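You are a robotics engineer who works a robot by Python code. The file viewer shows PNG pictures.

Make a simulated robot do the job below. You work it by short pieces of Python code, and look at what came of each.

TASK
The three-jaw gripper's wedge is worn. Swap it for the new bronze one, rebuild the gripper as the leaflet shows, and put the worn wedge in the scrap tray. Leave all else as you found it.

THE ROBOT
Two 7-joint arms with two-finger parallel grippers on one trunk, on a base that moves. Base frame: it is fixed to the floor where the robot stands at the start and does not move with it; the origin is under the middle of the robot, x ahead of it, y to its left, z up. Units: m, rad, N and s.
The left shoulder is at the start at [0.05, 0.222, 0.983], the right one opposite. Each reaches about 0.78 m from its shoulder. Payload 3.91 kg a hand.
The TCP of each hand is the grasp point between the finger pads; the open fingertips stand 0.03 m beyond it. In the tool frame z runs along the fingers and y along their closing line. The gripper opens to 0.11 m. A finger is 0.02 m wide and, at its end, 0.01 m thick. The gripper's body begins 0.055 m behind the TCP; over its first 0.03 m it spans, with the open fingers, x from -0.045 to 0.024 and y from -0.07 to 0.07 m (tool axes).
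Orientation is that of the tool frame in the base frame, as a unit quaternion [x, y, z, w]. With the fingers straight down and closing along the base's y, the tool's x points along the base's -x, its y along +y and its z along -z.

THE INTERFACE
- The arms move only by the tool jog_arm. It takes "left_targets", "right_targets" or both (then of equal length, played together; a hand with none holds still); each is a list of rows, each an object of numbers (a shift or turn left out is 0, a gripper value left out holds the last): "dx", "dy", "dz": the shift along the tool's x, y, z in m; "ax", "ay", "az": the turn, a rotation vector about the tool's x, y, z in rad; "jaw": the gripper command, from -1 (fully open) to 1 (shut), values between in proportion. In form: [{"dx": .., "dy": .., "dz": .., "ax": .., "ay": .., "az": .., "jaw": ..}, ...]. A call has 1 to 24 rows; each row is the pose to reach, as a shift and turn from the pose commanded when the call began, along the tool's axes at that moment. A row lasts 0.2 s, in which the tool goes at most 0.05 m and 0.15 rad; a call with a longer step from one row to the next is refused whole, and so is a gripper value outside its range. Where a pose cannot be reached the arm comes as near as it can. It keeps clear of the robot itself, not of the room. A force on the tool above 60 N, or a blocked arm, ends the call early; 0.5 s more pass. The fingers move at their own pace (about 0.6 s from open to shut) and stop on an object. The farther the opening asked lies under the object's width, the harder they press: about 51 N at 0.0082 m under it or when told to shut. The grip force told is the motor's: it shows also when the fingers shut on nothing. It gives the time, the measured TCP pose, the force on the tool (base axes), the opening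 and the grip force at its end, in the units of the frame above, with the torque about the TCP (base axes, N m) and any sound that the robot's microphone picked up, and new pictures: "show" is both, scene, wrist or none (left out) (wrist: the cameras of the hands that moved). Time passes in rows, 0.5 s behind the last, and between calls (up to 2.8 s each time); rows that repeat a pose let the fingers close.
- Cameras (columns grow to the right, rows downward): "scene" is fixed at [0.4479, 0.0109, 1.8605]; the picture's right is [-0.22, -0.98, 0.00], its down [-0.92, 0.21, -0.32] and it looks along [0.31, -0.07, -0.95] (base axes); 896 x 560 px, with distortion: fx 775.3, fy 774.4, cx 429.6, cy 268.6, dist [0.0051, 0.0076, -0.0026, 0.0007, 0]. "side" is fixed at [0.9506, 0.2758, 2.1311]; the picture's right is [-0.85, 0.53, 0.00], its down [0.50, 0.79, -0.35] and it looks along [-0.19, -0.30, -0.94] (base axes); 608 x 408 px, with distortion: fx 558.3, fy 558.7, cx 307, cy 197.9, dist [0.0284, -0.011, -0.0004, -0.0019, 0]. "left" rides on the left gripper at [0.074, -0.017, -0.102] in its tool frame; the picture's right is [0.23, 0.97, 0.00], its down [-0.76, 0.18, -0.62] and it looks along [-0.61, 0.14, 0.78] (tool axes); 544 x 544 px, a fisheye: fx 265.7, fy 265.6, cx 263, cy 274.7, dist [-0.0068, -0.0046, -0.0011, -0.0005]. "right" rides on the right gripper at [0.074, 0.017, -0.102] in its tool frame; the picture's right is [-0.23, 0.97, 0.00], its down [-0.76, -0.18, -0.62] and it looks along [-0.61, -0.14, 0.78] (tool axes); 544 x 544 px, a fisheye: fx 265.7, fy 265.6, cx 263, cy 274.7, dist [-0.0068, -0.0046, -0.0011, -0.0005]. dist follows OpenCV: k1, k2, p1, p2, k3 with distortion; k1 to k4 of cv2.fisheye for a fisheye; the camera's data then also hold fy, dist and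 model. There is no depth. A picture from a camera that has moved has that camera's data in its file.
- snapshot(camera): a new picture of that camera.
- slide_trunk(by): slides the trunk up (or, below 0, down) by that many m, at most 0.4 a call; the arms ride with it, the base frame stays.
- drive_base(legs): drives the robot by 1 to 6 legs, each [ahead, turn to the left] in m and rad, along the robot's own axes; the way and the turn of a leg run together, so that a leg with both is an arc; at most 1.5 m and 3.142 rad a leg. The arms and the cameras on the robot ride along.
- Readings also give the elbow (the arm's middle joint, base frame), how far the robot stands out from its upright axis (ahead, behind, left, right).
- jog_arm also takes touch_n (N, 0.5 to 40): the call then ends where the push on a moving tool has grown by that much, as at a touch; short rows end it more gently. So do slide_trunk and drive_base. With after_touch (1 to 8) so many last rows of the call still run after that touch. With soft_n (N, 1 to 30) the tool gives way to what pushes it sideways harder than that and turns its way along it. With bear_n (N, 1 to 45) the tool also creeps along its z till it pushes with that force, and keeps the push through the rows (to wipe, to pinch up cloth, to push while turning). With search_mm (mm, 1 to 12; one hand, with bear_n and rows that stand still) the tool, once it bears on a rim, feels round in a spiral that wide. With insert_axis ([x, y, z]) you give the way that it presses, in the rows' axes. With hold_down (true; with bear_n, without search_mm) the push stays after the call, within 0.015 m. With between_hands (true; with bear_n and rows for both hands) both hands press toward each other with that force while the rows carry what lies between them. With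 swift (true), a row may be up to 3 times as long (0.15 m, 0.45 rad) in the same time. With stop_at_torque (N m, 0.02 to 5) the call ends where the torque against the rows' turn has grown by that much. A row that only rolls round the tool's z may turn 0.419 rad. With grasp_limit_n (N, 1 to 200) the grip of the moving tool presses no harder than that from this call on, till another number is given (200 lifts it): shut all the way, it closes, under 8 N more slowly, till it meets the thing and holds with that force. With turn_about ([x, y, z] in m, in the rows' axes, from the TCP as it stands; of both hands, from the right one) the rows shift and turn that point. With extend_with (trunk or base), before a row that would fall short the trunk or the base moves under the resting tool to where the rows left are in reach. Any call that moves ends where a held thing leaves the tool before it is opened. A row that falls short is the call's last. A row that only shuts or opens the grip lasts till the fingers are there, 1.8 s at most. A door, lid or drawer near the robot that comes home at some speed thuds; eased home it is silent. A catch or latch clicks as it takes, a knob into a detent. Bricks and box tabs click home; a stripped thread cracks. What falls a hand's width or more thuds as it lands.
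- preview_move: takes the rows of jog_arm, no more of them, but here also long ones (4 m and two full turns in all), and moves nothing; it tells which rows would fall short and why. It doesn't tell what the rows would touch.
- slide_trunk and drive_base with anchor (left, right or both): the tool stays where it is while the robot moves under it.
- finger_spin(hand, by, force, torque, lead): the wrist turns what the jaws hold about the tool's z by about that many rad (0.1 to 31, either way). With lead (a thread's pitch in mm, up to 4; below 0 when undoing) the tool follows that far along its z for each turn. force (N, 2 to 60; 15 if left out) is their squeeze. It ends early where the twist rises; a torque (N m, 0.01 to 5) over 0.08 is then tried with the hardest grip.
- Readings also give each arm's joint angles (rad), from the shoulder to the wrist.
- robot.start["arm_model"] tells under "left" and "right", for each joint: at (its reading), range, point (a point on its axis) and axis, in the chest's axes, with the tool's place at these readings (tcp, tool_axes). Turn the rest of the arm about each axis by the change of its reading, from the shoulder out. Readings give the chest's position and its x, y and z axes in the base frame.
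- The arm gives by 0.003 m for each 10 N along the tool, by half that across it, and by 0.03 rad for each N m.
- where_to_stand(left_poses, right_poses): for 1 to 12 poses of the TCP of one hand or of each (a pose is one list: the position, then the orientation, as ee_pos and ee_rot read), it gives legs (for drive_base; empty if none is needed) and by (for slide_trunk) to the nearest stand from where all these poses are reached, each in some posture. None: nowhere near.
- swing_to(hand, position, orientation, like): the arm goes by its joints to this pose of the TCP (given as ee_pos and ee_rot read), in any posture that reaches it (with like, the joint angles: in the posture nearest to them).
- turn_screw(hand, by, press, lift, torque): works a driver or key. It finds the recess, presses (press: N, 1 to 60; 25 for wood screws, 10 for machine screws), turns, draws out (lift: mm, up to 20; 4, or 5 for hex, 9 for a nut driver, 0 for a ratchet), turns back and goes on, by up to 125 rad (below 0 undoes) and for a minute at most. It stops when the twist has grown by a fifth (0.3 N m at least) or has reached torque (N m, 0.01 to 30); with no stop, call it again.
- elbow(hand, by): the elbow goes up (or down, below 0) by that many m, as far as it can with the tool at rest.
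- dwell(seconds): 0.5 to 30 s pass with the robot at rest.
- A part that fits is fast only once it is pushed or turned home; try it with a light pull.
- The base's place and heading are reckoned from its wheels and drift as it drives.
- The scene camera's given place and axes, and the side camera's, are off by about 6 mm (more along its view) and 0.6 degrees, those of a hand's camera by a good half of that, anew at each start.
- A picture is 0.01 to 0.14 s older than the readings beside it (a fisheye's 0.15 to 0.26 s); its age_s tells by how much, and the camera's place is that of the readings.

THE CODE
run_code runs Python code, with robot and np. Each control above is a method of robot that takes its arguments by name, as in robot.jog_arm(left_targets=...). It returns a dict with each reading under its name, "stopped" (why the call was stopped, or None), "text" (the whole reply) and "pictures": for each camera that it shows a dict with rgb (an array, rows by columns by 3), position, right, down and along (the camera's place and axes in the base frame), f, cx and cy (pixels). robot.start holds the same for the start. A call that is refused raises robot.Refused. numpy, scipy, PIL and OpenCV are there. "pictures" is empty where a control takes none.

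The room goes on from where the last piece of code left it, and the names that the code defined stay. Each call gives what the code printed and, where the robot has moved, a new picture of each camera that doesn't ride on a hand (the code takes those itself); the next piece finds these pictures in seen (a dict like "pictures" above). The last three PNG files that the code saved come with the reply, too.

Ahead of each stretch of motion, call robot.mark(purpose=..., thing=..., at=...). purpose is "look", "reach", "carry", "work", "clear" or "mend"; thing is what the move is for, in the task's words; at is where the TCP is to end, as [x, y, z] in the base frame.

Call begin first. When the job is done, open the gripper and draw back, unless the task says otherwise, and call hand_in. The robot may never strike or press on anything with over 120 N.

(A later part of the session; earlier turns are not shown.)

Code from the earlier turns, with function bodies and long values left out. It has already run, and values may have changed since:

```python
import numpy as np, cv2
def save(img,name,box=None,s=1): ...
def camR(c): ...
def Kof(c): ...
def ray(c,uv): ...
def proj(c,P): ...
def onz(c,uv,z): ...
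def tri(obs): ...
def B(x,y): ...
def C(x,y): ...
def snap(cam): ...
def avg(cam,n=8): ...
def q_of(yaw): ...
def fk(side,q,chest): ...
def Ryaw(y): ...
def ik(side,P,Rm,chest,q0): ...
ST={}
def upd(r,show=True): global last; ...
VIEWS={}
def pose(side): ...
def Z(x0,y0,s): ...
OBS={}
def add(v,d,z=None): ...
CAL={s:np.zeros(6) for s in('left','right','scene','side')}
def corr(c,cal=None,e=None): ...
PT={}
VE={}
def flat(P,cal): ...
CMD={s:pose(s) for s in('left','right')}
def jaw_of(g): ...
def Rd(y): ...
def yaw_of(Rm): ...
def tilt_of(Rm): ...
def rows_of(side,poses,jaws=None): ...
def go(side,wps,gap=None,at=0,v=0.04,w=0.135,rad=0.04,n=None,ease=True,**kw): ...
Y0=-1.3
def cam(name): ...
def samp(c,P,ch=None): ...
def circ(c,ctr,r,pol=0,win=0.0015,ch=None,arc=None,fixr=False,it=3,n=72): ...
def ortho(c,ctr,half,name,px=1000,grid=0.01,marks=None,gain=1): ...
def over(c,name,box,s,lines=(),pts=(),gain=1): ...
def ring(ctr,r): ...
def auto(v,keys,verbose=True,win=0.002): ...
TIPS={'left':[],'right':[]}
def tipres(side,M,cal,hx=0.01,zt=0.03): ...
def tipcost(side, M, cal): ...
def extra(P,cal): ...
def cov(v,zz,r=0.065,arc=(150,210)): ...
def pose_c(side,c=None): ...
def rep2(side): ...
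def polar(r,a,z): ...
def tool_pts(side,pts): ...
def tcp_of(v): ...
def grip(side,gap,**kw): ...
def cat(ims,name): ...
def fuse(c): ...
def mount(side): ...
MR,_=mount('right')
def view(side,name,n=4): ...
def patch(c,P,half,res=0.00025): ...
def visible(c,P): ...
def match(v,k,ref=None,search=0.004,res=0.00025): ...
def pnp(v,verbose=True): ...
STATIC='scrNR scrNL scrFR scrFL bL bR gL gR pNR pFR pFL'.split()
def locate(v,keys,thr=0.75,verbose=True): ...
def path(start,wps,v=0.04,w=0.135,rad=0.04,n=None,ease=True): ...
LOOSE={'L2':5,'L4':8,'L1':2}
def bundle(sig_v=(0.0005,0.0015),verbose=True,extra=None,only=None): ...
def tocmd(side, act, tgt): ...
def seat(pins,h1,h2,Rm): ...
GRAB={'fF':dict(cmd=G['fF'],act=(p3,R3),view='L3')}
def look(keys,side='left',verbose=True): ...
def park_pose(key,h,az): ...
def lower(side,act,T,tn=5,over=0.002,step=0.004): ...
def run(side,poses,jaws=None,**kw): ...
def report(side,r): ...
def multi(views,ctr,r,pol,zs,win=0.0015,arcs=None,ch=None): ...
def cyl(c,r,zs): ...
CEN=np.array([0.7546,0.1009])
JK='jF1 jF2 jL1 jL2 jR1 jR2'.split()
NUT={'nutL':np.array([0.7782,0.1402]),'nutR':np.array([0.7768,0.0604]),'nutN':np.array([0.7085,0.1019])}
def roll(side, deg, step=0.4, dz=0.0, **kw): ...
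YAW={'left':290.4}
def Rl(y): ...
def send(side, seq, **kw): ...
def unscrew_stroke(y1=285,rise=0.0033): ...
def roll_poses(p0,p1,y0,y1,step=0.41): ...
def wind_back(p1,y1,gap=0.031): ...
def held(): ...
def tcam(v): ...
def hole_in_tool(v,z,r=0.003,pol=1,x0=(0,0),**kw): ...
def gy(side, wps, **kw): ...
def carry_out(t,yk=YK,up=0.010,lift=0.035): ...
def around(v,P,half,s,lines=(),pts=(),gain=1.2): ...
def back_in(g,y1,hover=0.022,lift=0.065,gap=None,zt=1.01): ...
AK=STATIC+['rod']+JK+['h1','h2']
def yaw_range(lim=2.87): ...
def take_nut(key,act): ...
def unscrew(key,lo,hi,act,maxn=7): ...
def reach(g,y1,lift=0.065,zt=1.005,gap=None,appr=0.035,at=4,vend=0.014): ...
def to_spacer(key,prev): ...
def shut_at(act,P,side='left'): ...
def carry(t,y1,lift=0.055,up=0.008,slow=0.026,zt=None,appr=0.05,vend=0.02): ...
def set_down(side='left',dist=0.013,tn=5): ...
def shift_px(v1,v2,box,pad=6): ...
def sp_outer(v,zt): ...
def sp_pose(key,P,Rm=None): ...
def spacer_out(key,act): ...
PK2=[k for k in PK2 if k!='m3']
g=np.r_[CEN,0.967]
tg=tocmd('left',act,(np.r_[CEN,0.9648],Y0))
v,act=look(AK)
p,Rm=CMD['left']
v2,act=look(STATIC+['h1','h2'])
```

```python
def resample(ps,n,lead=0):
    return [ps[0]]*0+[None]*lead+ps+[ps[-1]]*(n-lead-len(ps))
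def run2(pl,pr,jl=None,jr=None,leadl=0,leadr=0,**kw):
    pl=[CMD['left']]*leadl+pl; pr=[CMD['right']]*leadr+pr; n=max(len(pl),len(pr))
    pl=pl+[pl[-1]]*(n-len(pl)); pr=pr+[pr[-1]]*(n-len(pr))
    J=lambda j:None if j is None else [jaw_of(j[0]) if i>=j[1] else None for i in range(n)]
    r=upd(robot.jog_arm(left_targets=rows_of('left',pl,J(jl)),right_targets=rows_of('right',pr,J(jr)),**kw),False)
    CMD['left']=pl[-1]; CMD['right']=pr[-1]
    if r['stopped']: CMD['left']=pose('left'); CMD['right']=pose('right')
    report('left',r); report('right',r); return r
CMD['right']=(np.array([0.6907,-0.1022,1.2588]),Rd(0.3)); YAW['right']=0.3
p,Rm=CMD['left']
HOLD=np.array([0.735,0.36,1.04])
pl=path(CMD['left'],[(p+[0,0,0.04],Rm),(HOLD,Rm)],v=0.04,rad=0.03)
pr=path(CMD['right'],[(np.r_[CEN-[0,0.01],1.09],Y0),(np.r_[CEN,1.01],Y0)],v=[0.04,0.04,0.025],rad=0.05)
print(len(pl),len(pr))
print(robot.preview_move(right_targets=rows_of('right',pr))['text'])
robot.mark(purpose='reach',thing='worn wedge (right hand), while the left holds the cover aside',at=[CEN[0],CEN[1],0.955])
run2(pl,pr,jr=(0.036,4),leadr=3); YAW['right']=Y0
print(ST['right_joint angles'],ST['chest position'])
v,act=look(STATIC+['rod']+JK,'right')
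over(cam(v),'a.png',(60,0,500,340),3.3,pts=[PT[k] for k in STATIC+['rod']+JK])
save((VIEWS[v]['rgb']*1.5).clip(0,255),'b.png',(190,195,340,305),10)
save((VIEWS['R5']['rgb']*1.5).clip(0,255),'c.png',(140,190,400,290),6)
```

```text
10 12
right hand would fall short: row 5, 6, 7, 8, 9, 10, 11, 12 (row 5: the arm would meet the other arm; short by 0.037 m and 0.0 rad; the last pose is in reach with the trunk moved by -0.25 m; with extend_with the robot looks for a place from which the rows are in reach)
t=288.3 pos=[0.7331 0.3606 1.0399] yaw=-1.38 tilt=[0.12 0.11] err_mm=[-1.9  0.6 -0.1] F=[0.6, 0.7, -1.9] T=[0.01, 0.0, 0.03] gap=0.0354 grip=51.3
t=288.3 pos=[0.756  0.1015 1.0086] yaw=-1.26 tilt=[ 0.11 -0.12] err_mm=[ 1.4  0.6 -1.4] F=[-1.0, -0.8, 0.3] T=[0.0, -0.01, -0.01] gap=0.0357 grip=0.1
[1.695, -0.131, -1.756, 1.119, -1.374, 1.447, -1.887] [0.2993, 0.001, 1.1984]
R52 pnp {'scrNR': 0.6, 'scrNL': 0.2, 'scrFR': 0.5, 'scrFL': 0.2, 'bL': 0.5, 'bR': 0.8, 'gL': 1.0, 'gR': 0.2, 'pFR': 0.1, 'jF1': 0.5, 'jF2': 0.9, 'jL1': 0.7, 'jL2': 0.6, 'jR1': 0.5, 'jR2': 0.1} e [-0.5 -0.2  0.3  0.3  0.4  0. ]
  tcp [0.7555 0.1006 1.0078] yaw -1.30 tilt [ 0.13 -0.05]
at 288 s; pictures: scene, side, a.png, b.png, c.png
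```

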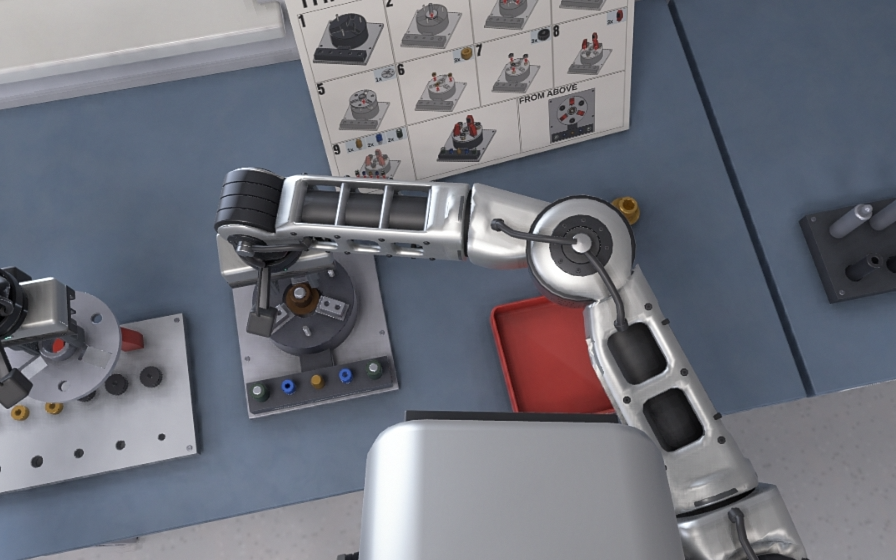

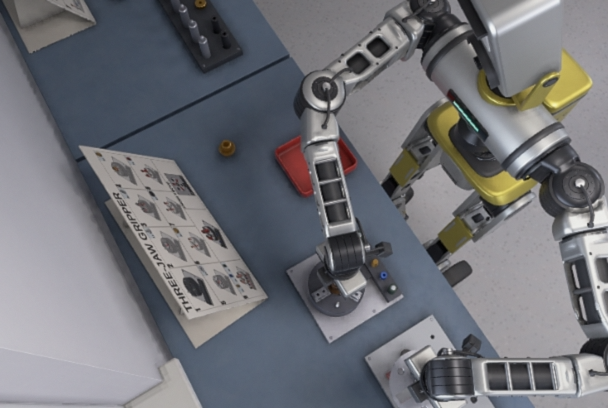

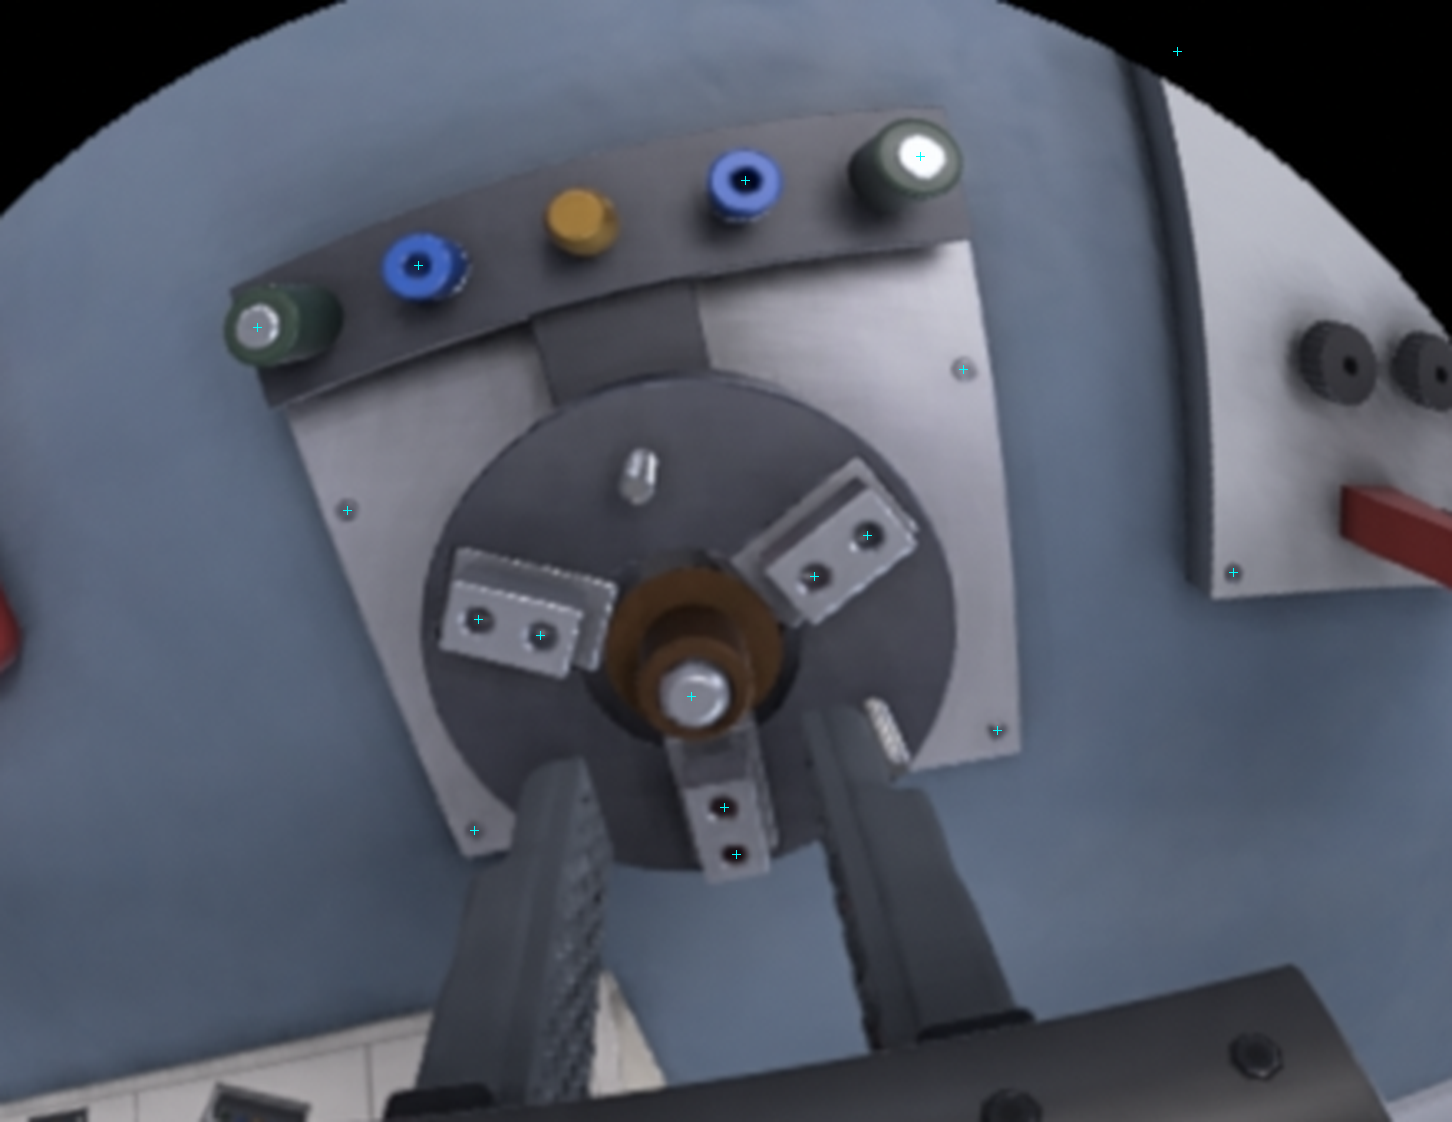

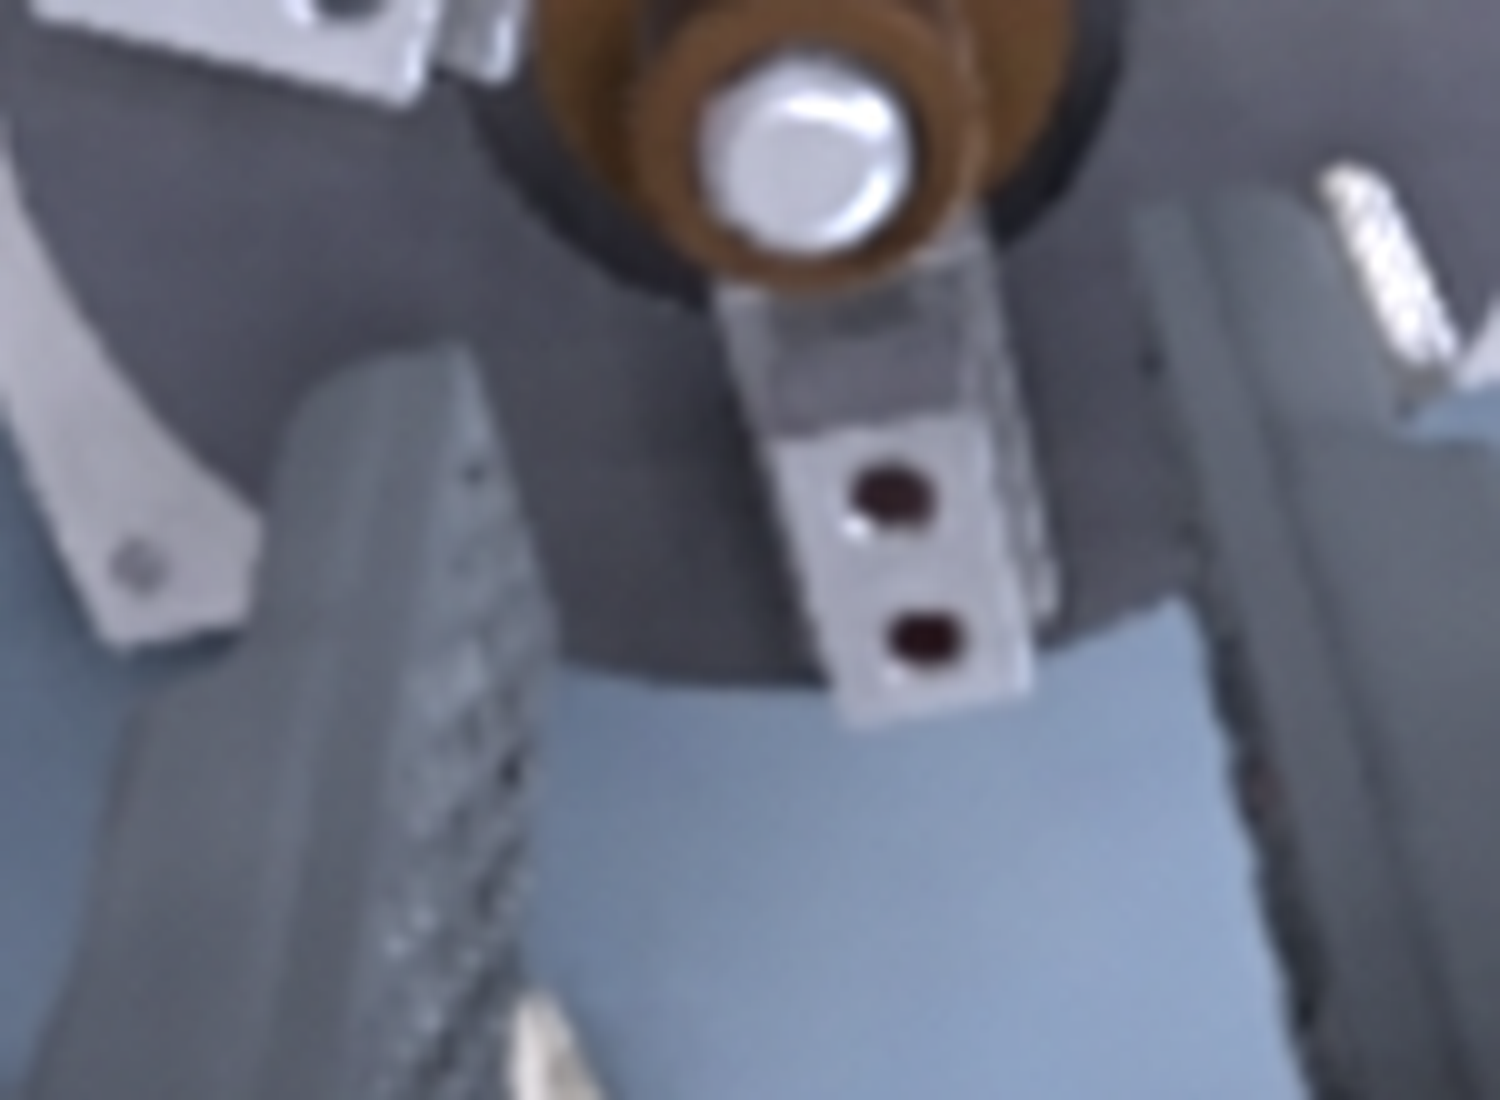

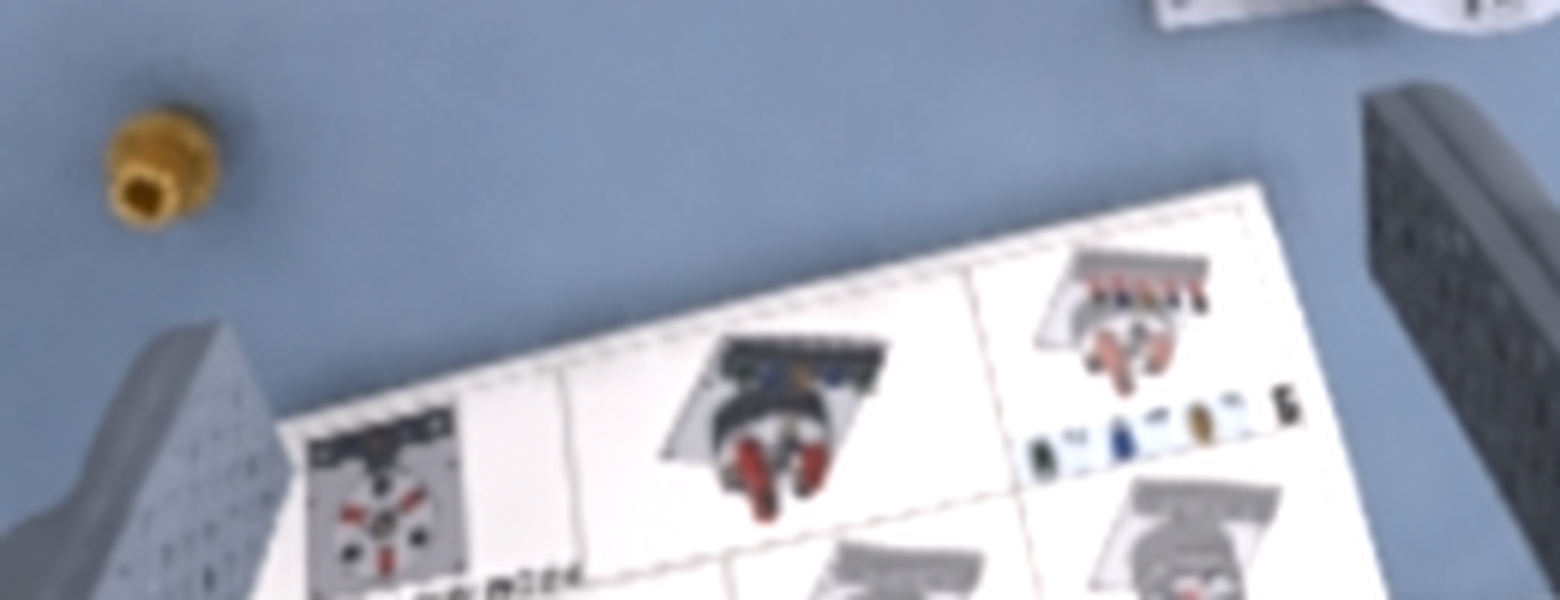

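```python
z=Z(190,195,10); TIPS['right']=[((1,-1,.0357),z(462,338)),((-1,-1,.0357),z(558,625)),((1,1,.0357),z(1128,205))]
z=Z(140,190,6); TIPS['right']+=[((1,-1,.11),z(223,318)),((-1,-1,.11),z(297,467)),((1,1,.11),z(1362,97)),((-1,1,.11),z(1367,268))]
print(tipres('right',MR,CAL['right']).round(1))
add('R52',dict(gR=(257,327),bR=(418,265),bL=(745,181),gL=(921,156),scrNR=(347,510),scrNL=(963,369),scrFR=(474,830),scrFL=(997,730),pFR=(1233,572)),Z(60,0,3.3))
for k in JK: OBS.pop(('R52',k),None)
PT_old={k:x.copy() for k,x in PT.items()}; CAL_old={k:x.copy() for k,x in CAL.items()}
for w in ('L16','L21','L22','L25','L27','L31','L51'): LOOSE[w]=4
bundle(extra=extra)
print(tipcost('right',MR,CAL['right']).round(1),tipcost.x)
print({k:np.round((PT[k]-PT_old[k])*1000,1).tolist() for k in 'rod jF1 jL1 jR1 nutN scrNR gL a1 c1 m1'.split()})
act=tcp_of('R52'); print(act[0],yaw_of(act[1]),tilt_of(act[1]),VE['R52']*1000,PT['wedge'],PT['rod'])
VIEWS['S7']=dict(avg('scene',6),side='scene')
def chroma(c):
    c=dict(c); x=c['rgb']; g=(x[...,0]-x[...,2])/(x.sum(2)+60)*255; c['rgb']=np.repeat(g[...,None],3,2); return c
for zz in (0.918,0.921,0.924): print('flange',zz,[np.round(np.r_[x[0][:2],x[1]]*1000,1).tolist() for w in('R52','S7') for x in [circ(chroma(cam(w)),np.r_[CEN,zz],0.0195,-1,win=0.002,arc=(70,290))]])
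for zz in (0.938,0.940,0.942): print('neck',zz,[np.round(np.r_[x[0][:2],x[1]]*1000,1).tolist() for w in('L2','L9','L36','L46','L50','R52') for x in [circ(chroma(cam(w)),np.r_[CEN,zz],0.0068,1,win=0.0015)]])
W0=PT['wedge']
cat([around('R52',np.r_[CEN,0.93],50,8,lines=cyl(CEN,0.011,(0.94,0.921))+cyl(CEN,0.0195,(0.921,)),gain=1.4),around('S0',W0-[0,0,.01],25,16,lines=cyl(W0,0.011,(W0[2],W0[2]-0.019))+cyl(W0,0.0195,(W0[2]-0.019,)))],'a.png')
```

```text
[[-0.5  1.2]
 [-0.6  1.2]
 [-3.6  1.7]
 [-0.8  0.8]
 [-0.7  2.1]
 [-2.5  0. ]
 [-2.4  2. ]]
L5:0.14(m3 0.3) L50:0.26(jF1 0.9) L51:0.12(pNR 0.2) L6:0.18(h2 0.5) L7:0.16(h5 0.2) L8:0.16(nutN 0.4) L9:0.20(nutR 0.5) R0:0.24(fL 1.0) R1:0.21(nutR 0.9) R2:0.25(nutR 0.7) R3:0.22(nutR 0.7) R5:0.22(pNR 0.6) R52:0.19(gR 0.4) S0:0.22(pNR 0.5)
left [ 1.7  1.3 -4.5 -5.2  2.3 -3.2]
right [-4.9 -1.4  2.   1.6 -0.9 -3.9]
[ 2.6  0.7  1.3 -1.2 -3.7  1.9  0.2 -0.1 -0.6  1.4 -0.3 -2.1 -0.4  0.9 -0.7 -0.6] [-0.7441 -0.5967]
{'rod': [-0.2, -0.6, 0.3], 'jF1': [-0.2, -0.6, 0.1], 'jL1': [-0.2, -0.2, -0.7], 'jR1': [0.1, -0.7, -0.7], 'nutN': [-0.1, -0.6, -0.1], 'scrNR': [-0.2, -0.8, -0.3], 'gL': [-0.2, -0.4, -0.5], 'a1': [-0.2, -0.4, -0.5], 'c1': [-0.3, -0.2, -0.5], 'm1': [-0.2, -0.2, -0.5]}
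[0.7546 0.1013 1.0082] -1.3504405751112463 [ 0.1122 -0.0258] [ 0.0044 -0.8002 -0.6038  0.588   0.0534  0.9328] [ 0.7926 -0.3331  0.9027] [0.754  0.1001 0.944 ]
flange 0.918 [[755.3, 100.9, 20.6], [755.4, 101.0, 21.2]]
flange 0.921 [[754.1, 101.2, 20.2], [754.5, 100.7, 21.1]]
flange 0.924 [[752.9, 101.4, 19.9], [753.5, 100.4, 21.1]]
neck 0.938 [[755.4, 100.7, 7.8], [753.5, 101.1, 7.9], [753.3, 101.2, 8.0], [754.6, 101.7, 7.8], [757.0, 100.8, 8.3], [756.6, 100.5, 8.2]]
neck 0.94 [[754.9, 100.5, 7.7], [754.0, 100.8, 7.8], [753.8, 100.9, 7.9], [754.5, 101.1, 7.7], [755.8, 100.6, 8.2], [755.7, 100.7, 8.1]]
neck 0.942 [[754.4, 100.3, 7.6], [754.4, 100.4, 7.7], [754.3, 100.6, 7.8], [754.5, 100.6, 7.5], [754.7, 100.4, 8.0], [754.8, 100.8, 8.0]]
at 288 s; pictures: a.png
```

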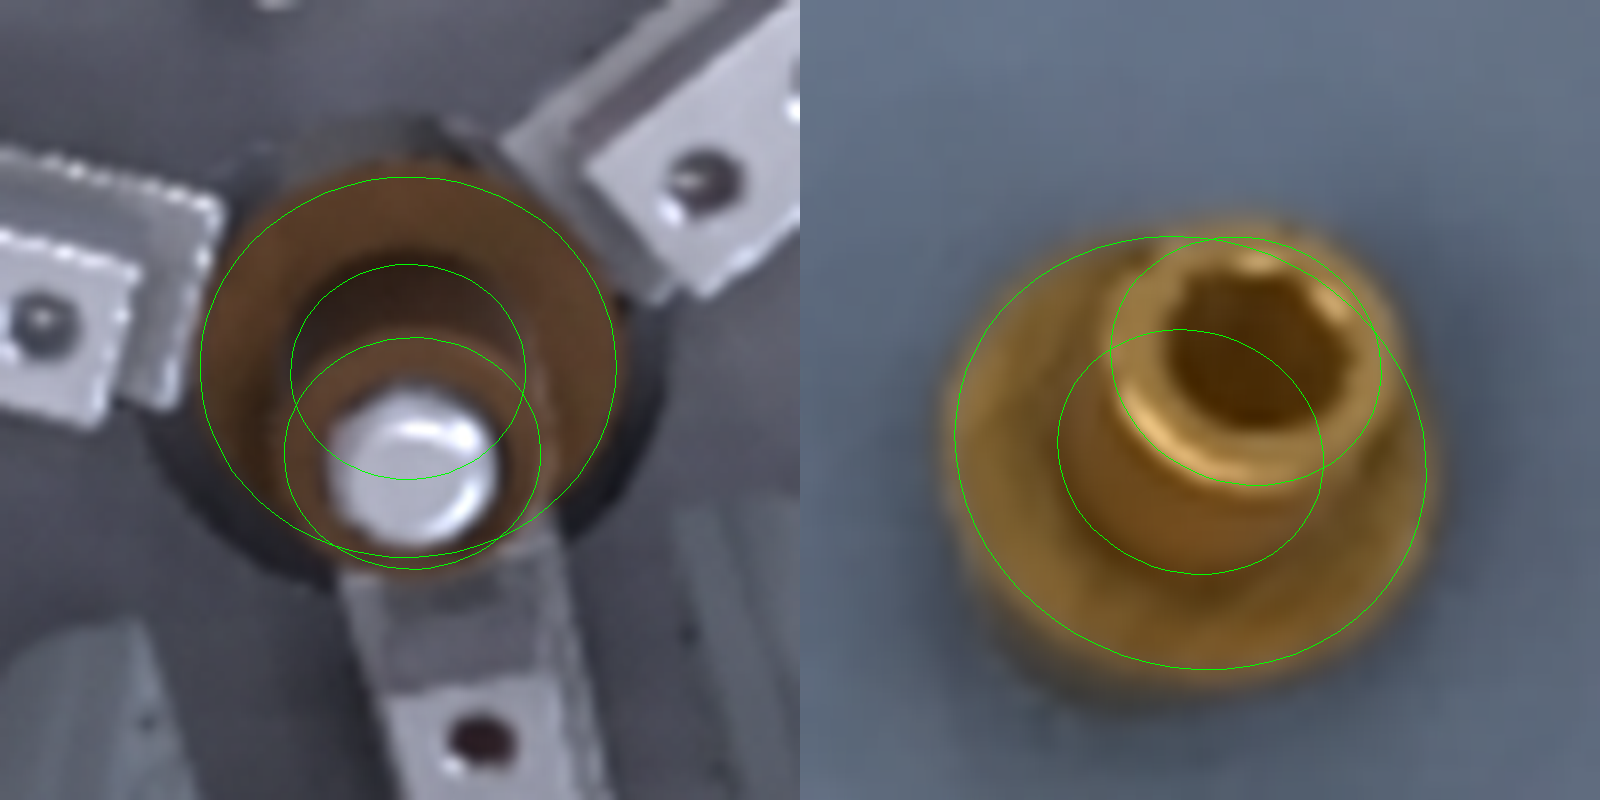

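```python
CEN=np.array([0.7544,0.1005]); YW=Y0+30
RK=STATIC+JK
act=tcp_of('R52')
tg=tocmd('right',act,(np.r_[CEN,0.973],YW))
robot.mark(purpose='reach',thing='worn wedge',at=[CEN[0],CEN[1],0.957])
go('right',[(tg[0],YW)],gap=0.030,v=0.02,w=0.14); YAW['right']=YW
v,act=look(RK,'right'); print('offset',np.r_[CEN,0.957]-act[0])
over(cam(v),'a.png',(170,120,370,320),5,pts=[PT[k] for k in RK],lines=cyl(CEN,0.0117,(0.9415,)),gain=1.3)
```

```text
t=289.8 pos=[0.7537 0.1002 0.9749] yaw=28.71 tilt=[0. 0.] err_mm=[-0.7  0.1  0.1] F=[-0.3, 0.6, -0.2] T=[0.02, 0.03, -0.01] gap=0.0298 grip=0.1
R53 pnp {'scrNR': 0.5, 'scrNL': 0.2, 'scrFR': 0.5, 'bL': 0.1, 'bR': 0.3, 'gL': 0.4, 'gR': 0.3, 'pNR': 0.5, 'pFR': 0.5, 'jF1': 0.7, 'jL1': 0.4, 'jL2': 0.3, 'jR1': 0.6, 'jR2': 0.4} e [ 0.9 -0.4 -0.9  0.3 -9.7 16.4]
  tcp [0.7528 0.099  0.9751] yaw 27.69 tilt [0.01 0.19]
offset [ 0.0016  0.0015 -0.0181]
at 290 s; pictures: scene, side, a.png
```

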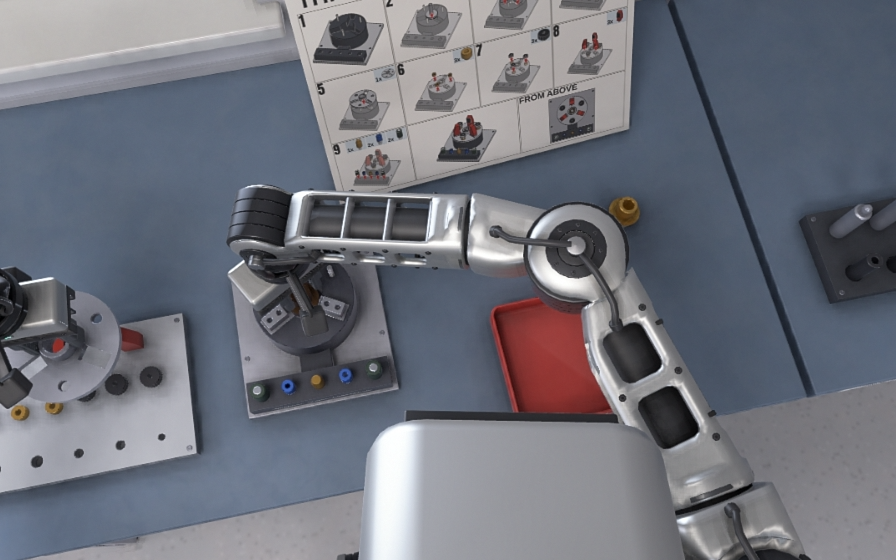

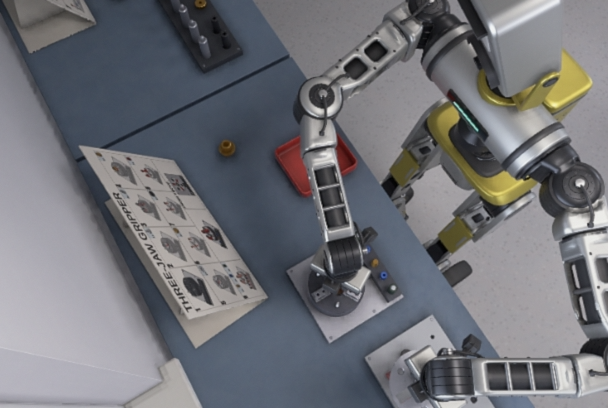

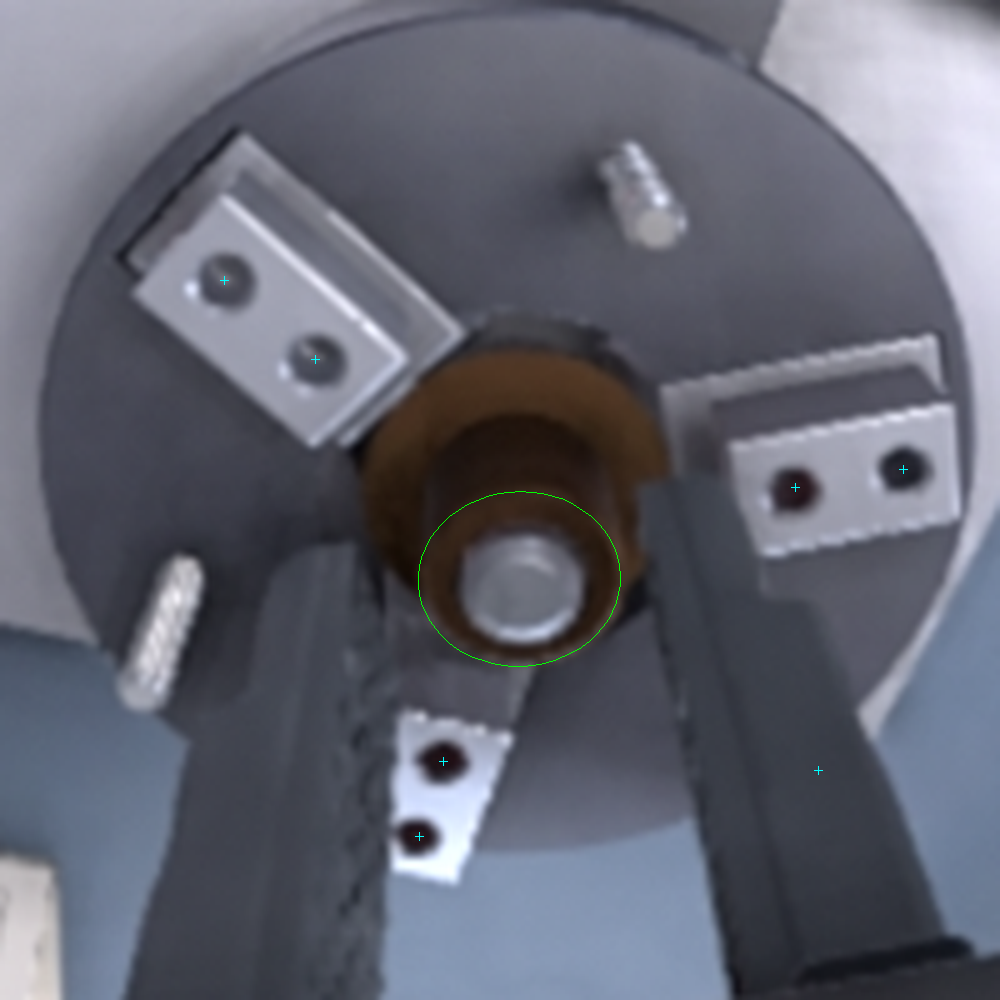

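```python
LOOSE['R53']=10
p,Rm=CMD['right']; q=p+[0.0012,0.0008,0]
run('right',[(q-[0,0,d],Rm) for d in (0.004,0.009,0.0135,0.0165,0.0175,0.0176)],touch_n=6)
v,act=look(RK,'right'); print('offset',np.r_[CEN,0.957]-act[0])
over(cam(v),'a.png',(170,120,370,320),5,pts=[PT[k] for k in RK],lines=cyl(CEN,0.0117,(0.9415,)),gain=1.3)
```

```text
t=291.2 pos=[0.7558 0.101  0.9567] yaw=28.60 tilt=[0. 0.] err_mm=[ 0.2  0.1 -0.5] F=[0.5, -0.4, -0.4] T=[-0.03, 0.02, -0.01] gap=0.0298 grip=0.2
R54 pnp {'scrNR': 0.2, 'scrNL': 0.2, 'scrFR': 0.4, 'bL': 0.1, 'bR': 0.2, 'gL': 0.3, 'gR': 0.2, 'pNR': 0.8, 'pFR': 0.2, 'jF1': 0.9, 'jL1': 0.5, 'jL2': 0.2, 'jR1': 0.9, 'jR2': 0.6} e [-0.7 -0.8 -0.9  0.1  0.1 -0. ]
  tcp [0.755  0.0993 0.9576] yaw 28.59 tilt [0.03 0.05]
offset [-0.0006  0.0012 -0.0006]
at 291 s; pictures: scene, side, a.png
```

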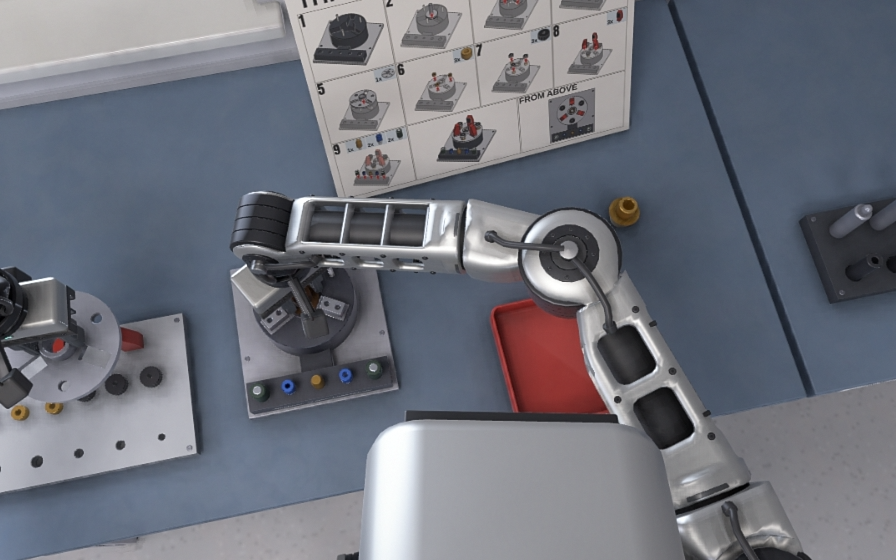

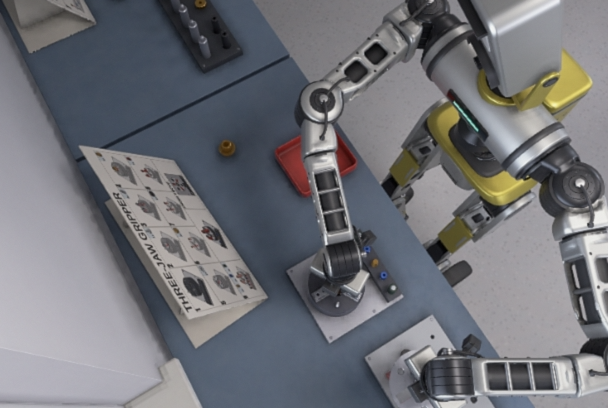

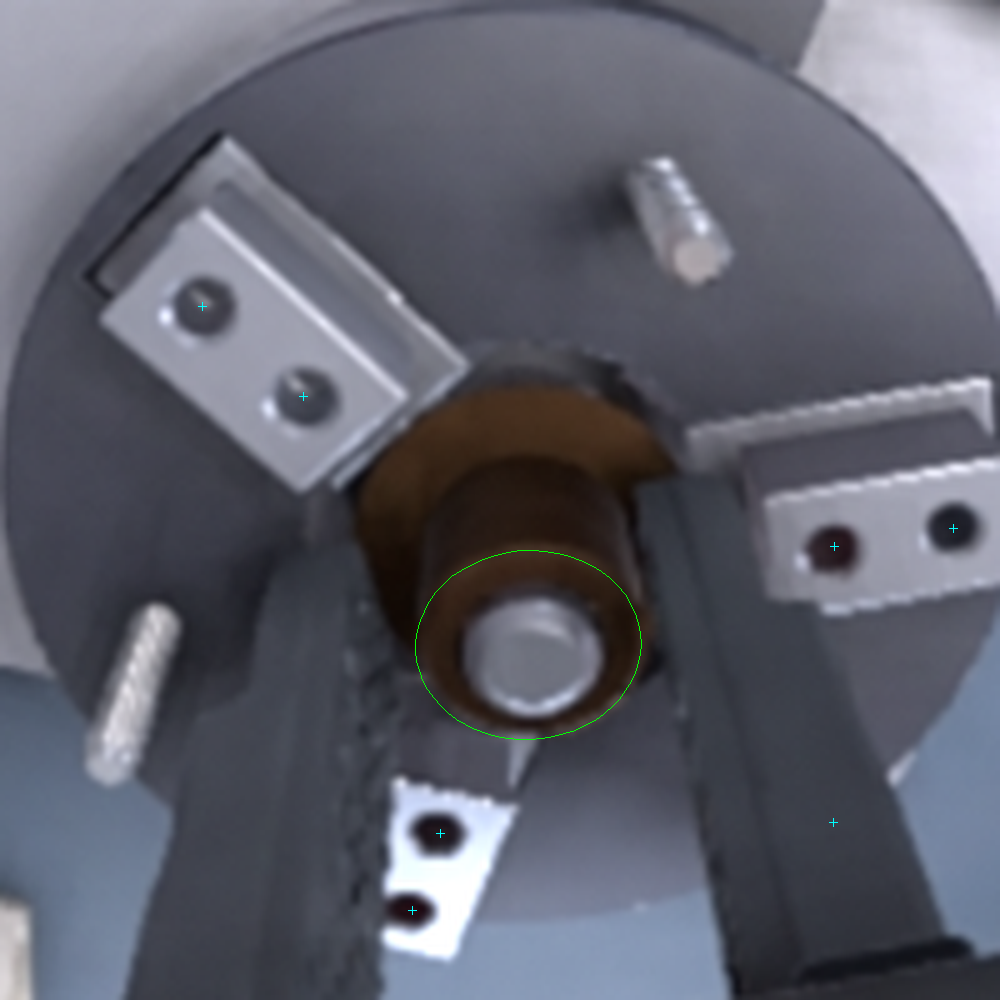

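```python
shut_at(act,np.r_[CEN,0.9574],'right')
v,act=look(RK,'right'); GRAB['worn']=dict(cmd=CMD['right'],act=act,view=v)
print('axis in tool',act[1].T@(np.r_[CEN,0.9415]-act[0]))
assert abs(ST['right_finger_gap']-0.023)<0.003
robot.mark(purpose='work',thing='draw the worn wedge off the rod',at=(act[0]+[0,0,0.06]).tolist())
p,Rm=CMD['right']
run('right',[(p+[0,0,d],Rm) for d in np.r_[0.003,np.arange(0.008,0.06,0.005)]],touch_n=18)
v2,act=look(RK,'right')
cat([over(cam(w),None,(170,120,370,320),4,gain=1.3,pts=[PT[k] for k in JK+['rod']]) for w in (v,v2)],'a.png')
```

```text
t=291.9 pos=[0.7548 0.1019 0.9577] yaw=28.60 tilt=[-0.11 -0.03] err_mm=[-0.2 -0.2  0.6] F=[0.2, -1.3, 0.1] T=[-0.04, 0.0, -0.01] gap=0.023 grip=50.7
R55 pnp {'scrNR': 0.3, 'scrNL': 0.3, 'scrFR': 0.5, 'bL': 0.1, 'bR': 0.3, 'gL': 0.3, 'gR': 0.3, 'pNR': 0.8, 'pFR': 0.1, 'jL1': 0.4, 'jL2': 0.3, 'jR1': 0.7, 'jR2': 0.4} e [-0.4 -1.4 -0.3 -0.7 -0.1  0.6]
  tcp [0.7539 0.1009 0.9567] yaw 28.55 tilt [0.   0.05]
axis in tool [-0.0002 -0.0006  0.0152]
t=294.7 pos=[0.7541 0.1017 1.0144] yaw=28.60 tilt=[-0.11 -0.03] err_mm=[-0.9 -0.4 -0.7] F=[-0.3, 0.3, -2.0] T=[-0.01, -0.03, 0.0] gap=0.023 grip=51.2
R56 pnp {'scrNR': 0.4, 'scrNL': 0.3, 'scrFR': 0.3, 'bL': 0.1, 'bR': 0.3, 'gL': 0.3, 'gR': 0.3, 'pNR': 0.6, 'pFR': 0.2, 'jL1': 0.3, 'jL2': 0.2, 'jR1': 0.5, 'jR2': 0.5} e [-0.4 -1.4  1.1 -0.2  0.2  2.1]
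  tcp [0.7541 0.1011 1.0122] yaw 28.55 tilt [-0.06  0.08]
at 295 s; pictures: scene, side, a.png
```

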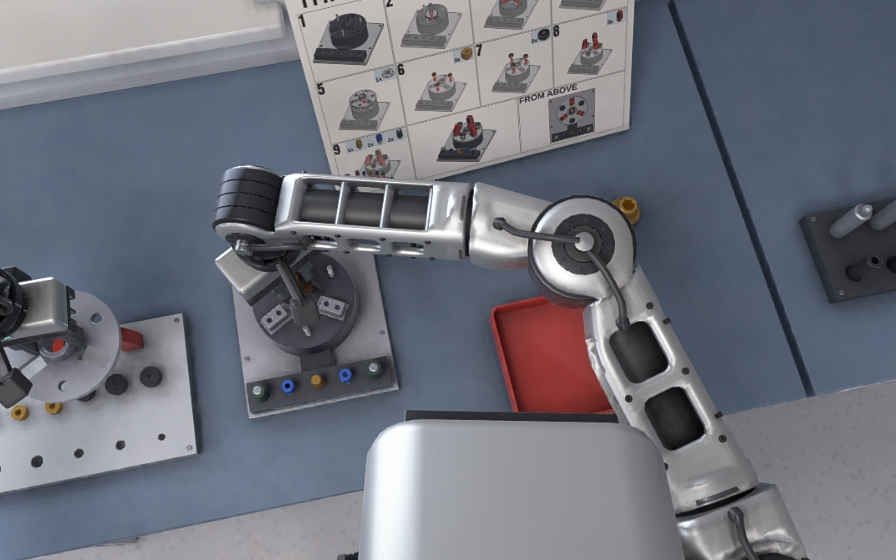

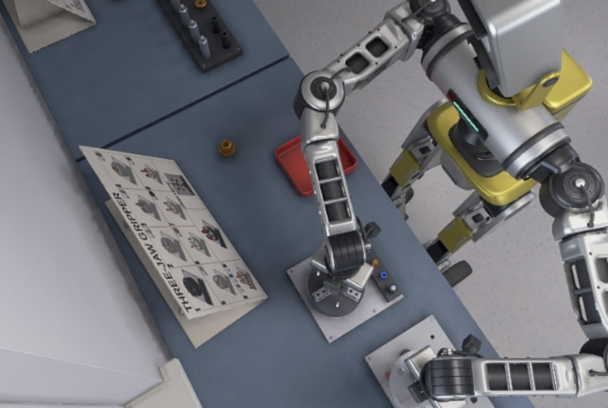

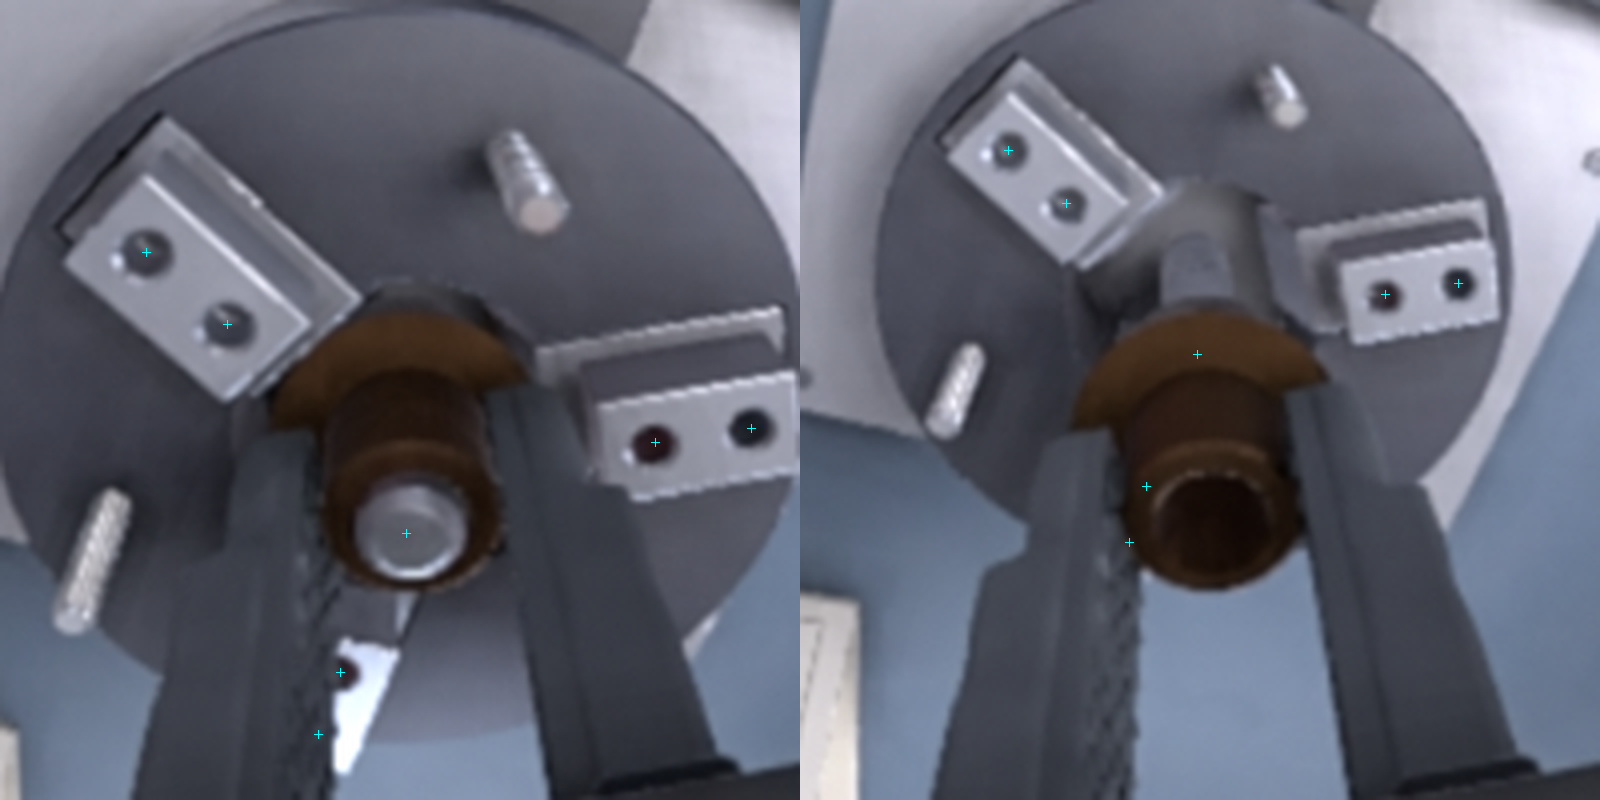

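```python
z=Z(0,0,2)
cs=[((492,308),z(507,292)),((597,287),z(365,335)),((631,405),z(312,184)),((520,432),z(467,131))]
TR=np.array([tri([(cam('S0'),a),(cam('R0'),b)])[0] for a,b in cs]); print(TR,TR.mean(0))
t=np.array([TR.mean(0)[0]+0.012,TR.mean(0)[1],0.921])
robot.mark(purpose='carry',thing='worn wedge, to the scrap tray',at=t.tolist())
p,Rm=CMD['right']
go('right',[(p+[0,0,0.03],Rm),(t+[0,0,0.105],Rm),(t+[0,0,0.013],Rm)],v=[0.03,0.045,0.045,0.025],rad=[0.02,0.05])
set_down('right',dist=0.022)
print(ST['right_joint angles'])
c=view('right','Rtray'); save(c['rgb'],'a.png',(0,0,544,380),2.5)
VIEWS['S8']=dict(avg('scene',6),side='scene'); VIEWS['D8']=dict(avg('side',6),side='side')
cat([ortho(cam(w),[CEN[0],CEN[1],0.933],0.065,None,px=780,grid=0,marks=[[*PT[k][:2],0.003] for k in JK],gain=1.3) for w in('S8','D8')],'b.png')
```

```text
[[ 0.6901 -0.1239  0.9234]
 [ 0.711  -0.2827  0.8321]
 [ 0.5445 -0.2694  0.8728]
 [ 0.5428 -0.1266  0.8677]] [ 0.6221 -0.2006  0.874 ]
t=297.5 pos=[ 0.6332 -0.1993  0.9358] yaw=28.60 tilt=[-0.11 -0.03] err_mm=[-0.9  1.3  1.8] F=[-1.3, 0.0, -2.0] T=[-0.02, 0.0, 0.03] gap=0.023 grip=51.1
t=299.4 pos=[ 0.634  -0.2008  0.9256] yaw=28.60 tilt=[-0.11 -0.03] err_mm=[-0.1 -0.2  0. ] F=[-0.1, -0.7, -1.9] T=[0.03, -0.01, -0.03] gap=0.023 grip=50.8
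   > stopped in row 7 (right hand): the force on the tool changed by as much as was asked; the commanded pose now lies on the row's line, as far along as the tool got
[1.592, 0.986, -1.92, 2.224, -1.768, 1.304, -2.372]
at 299 s; pictures: scene, side, a.png, b.png
```

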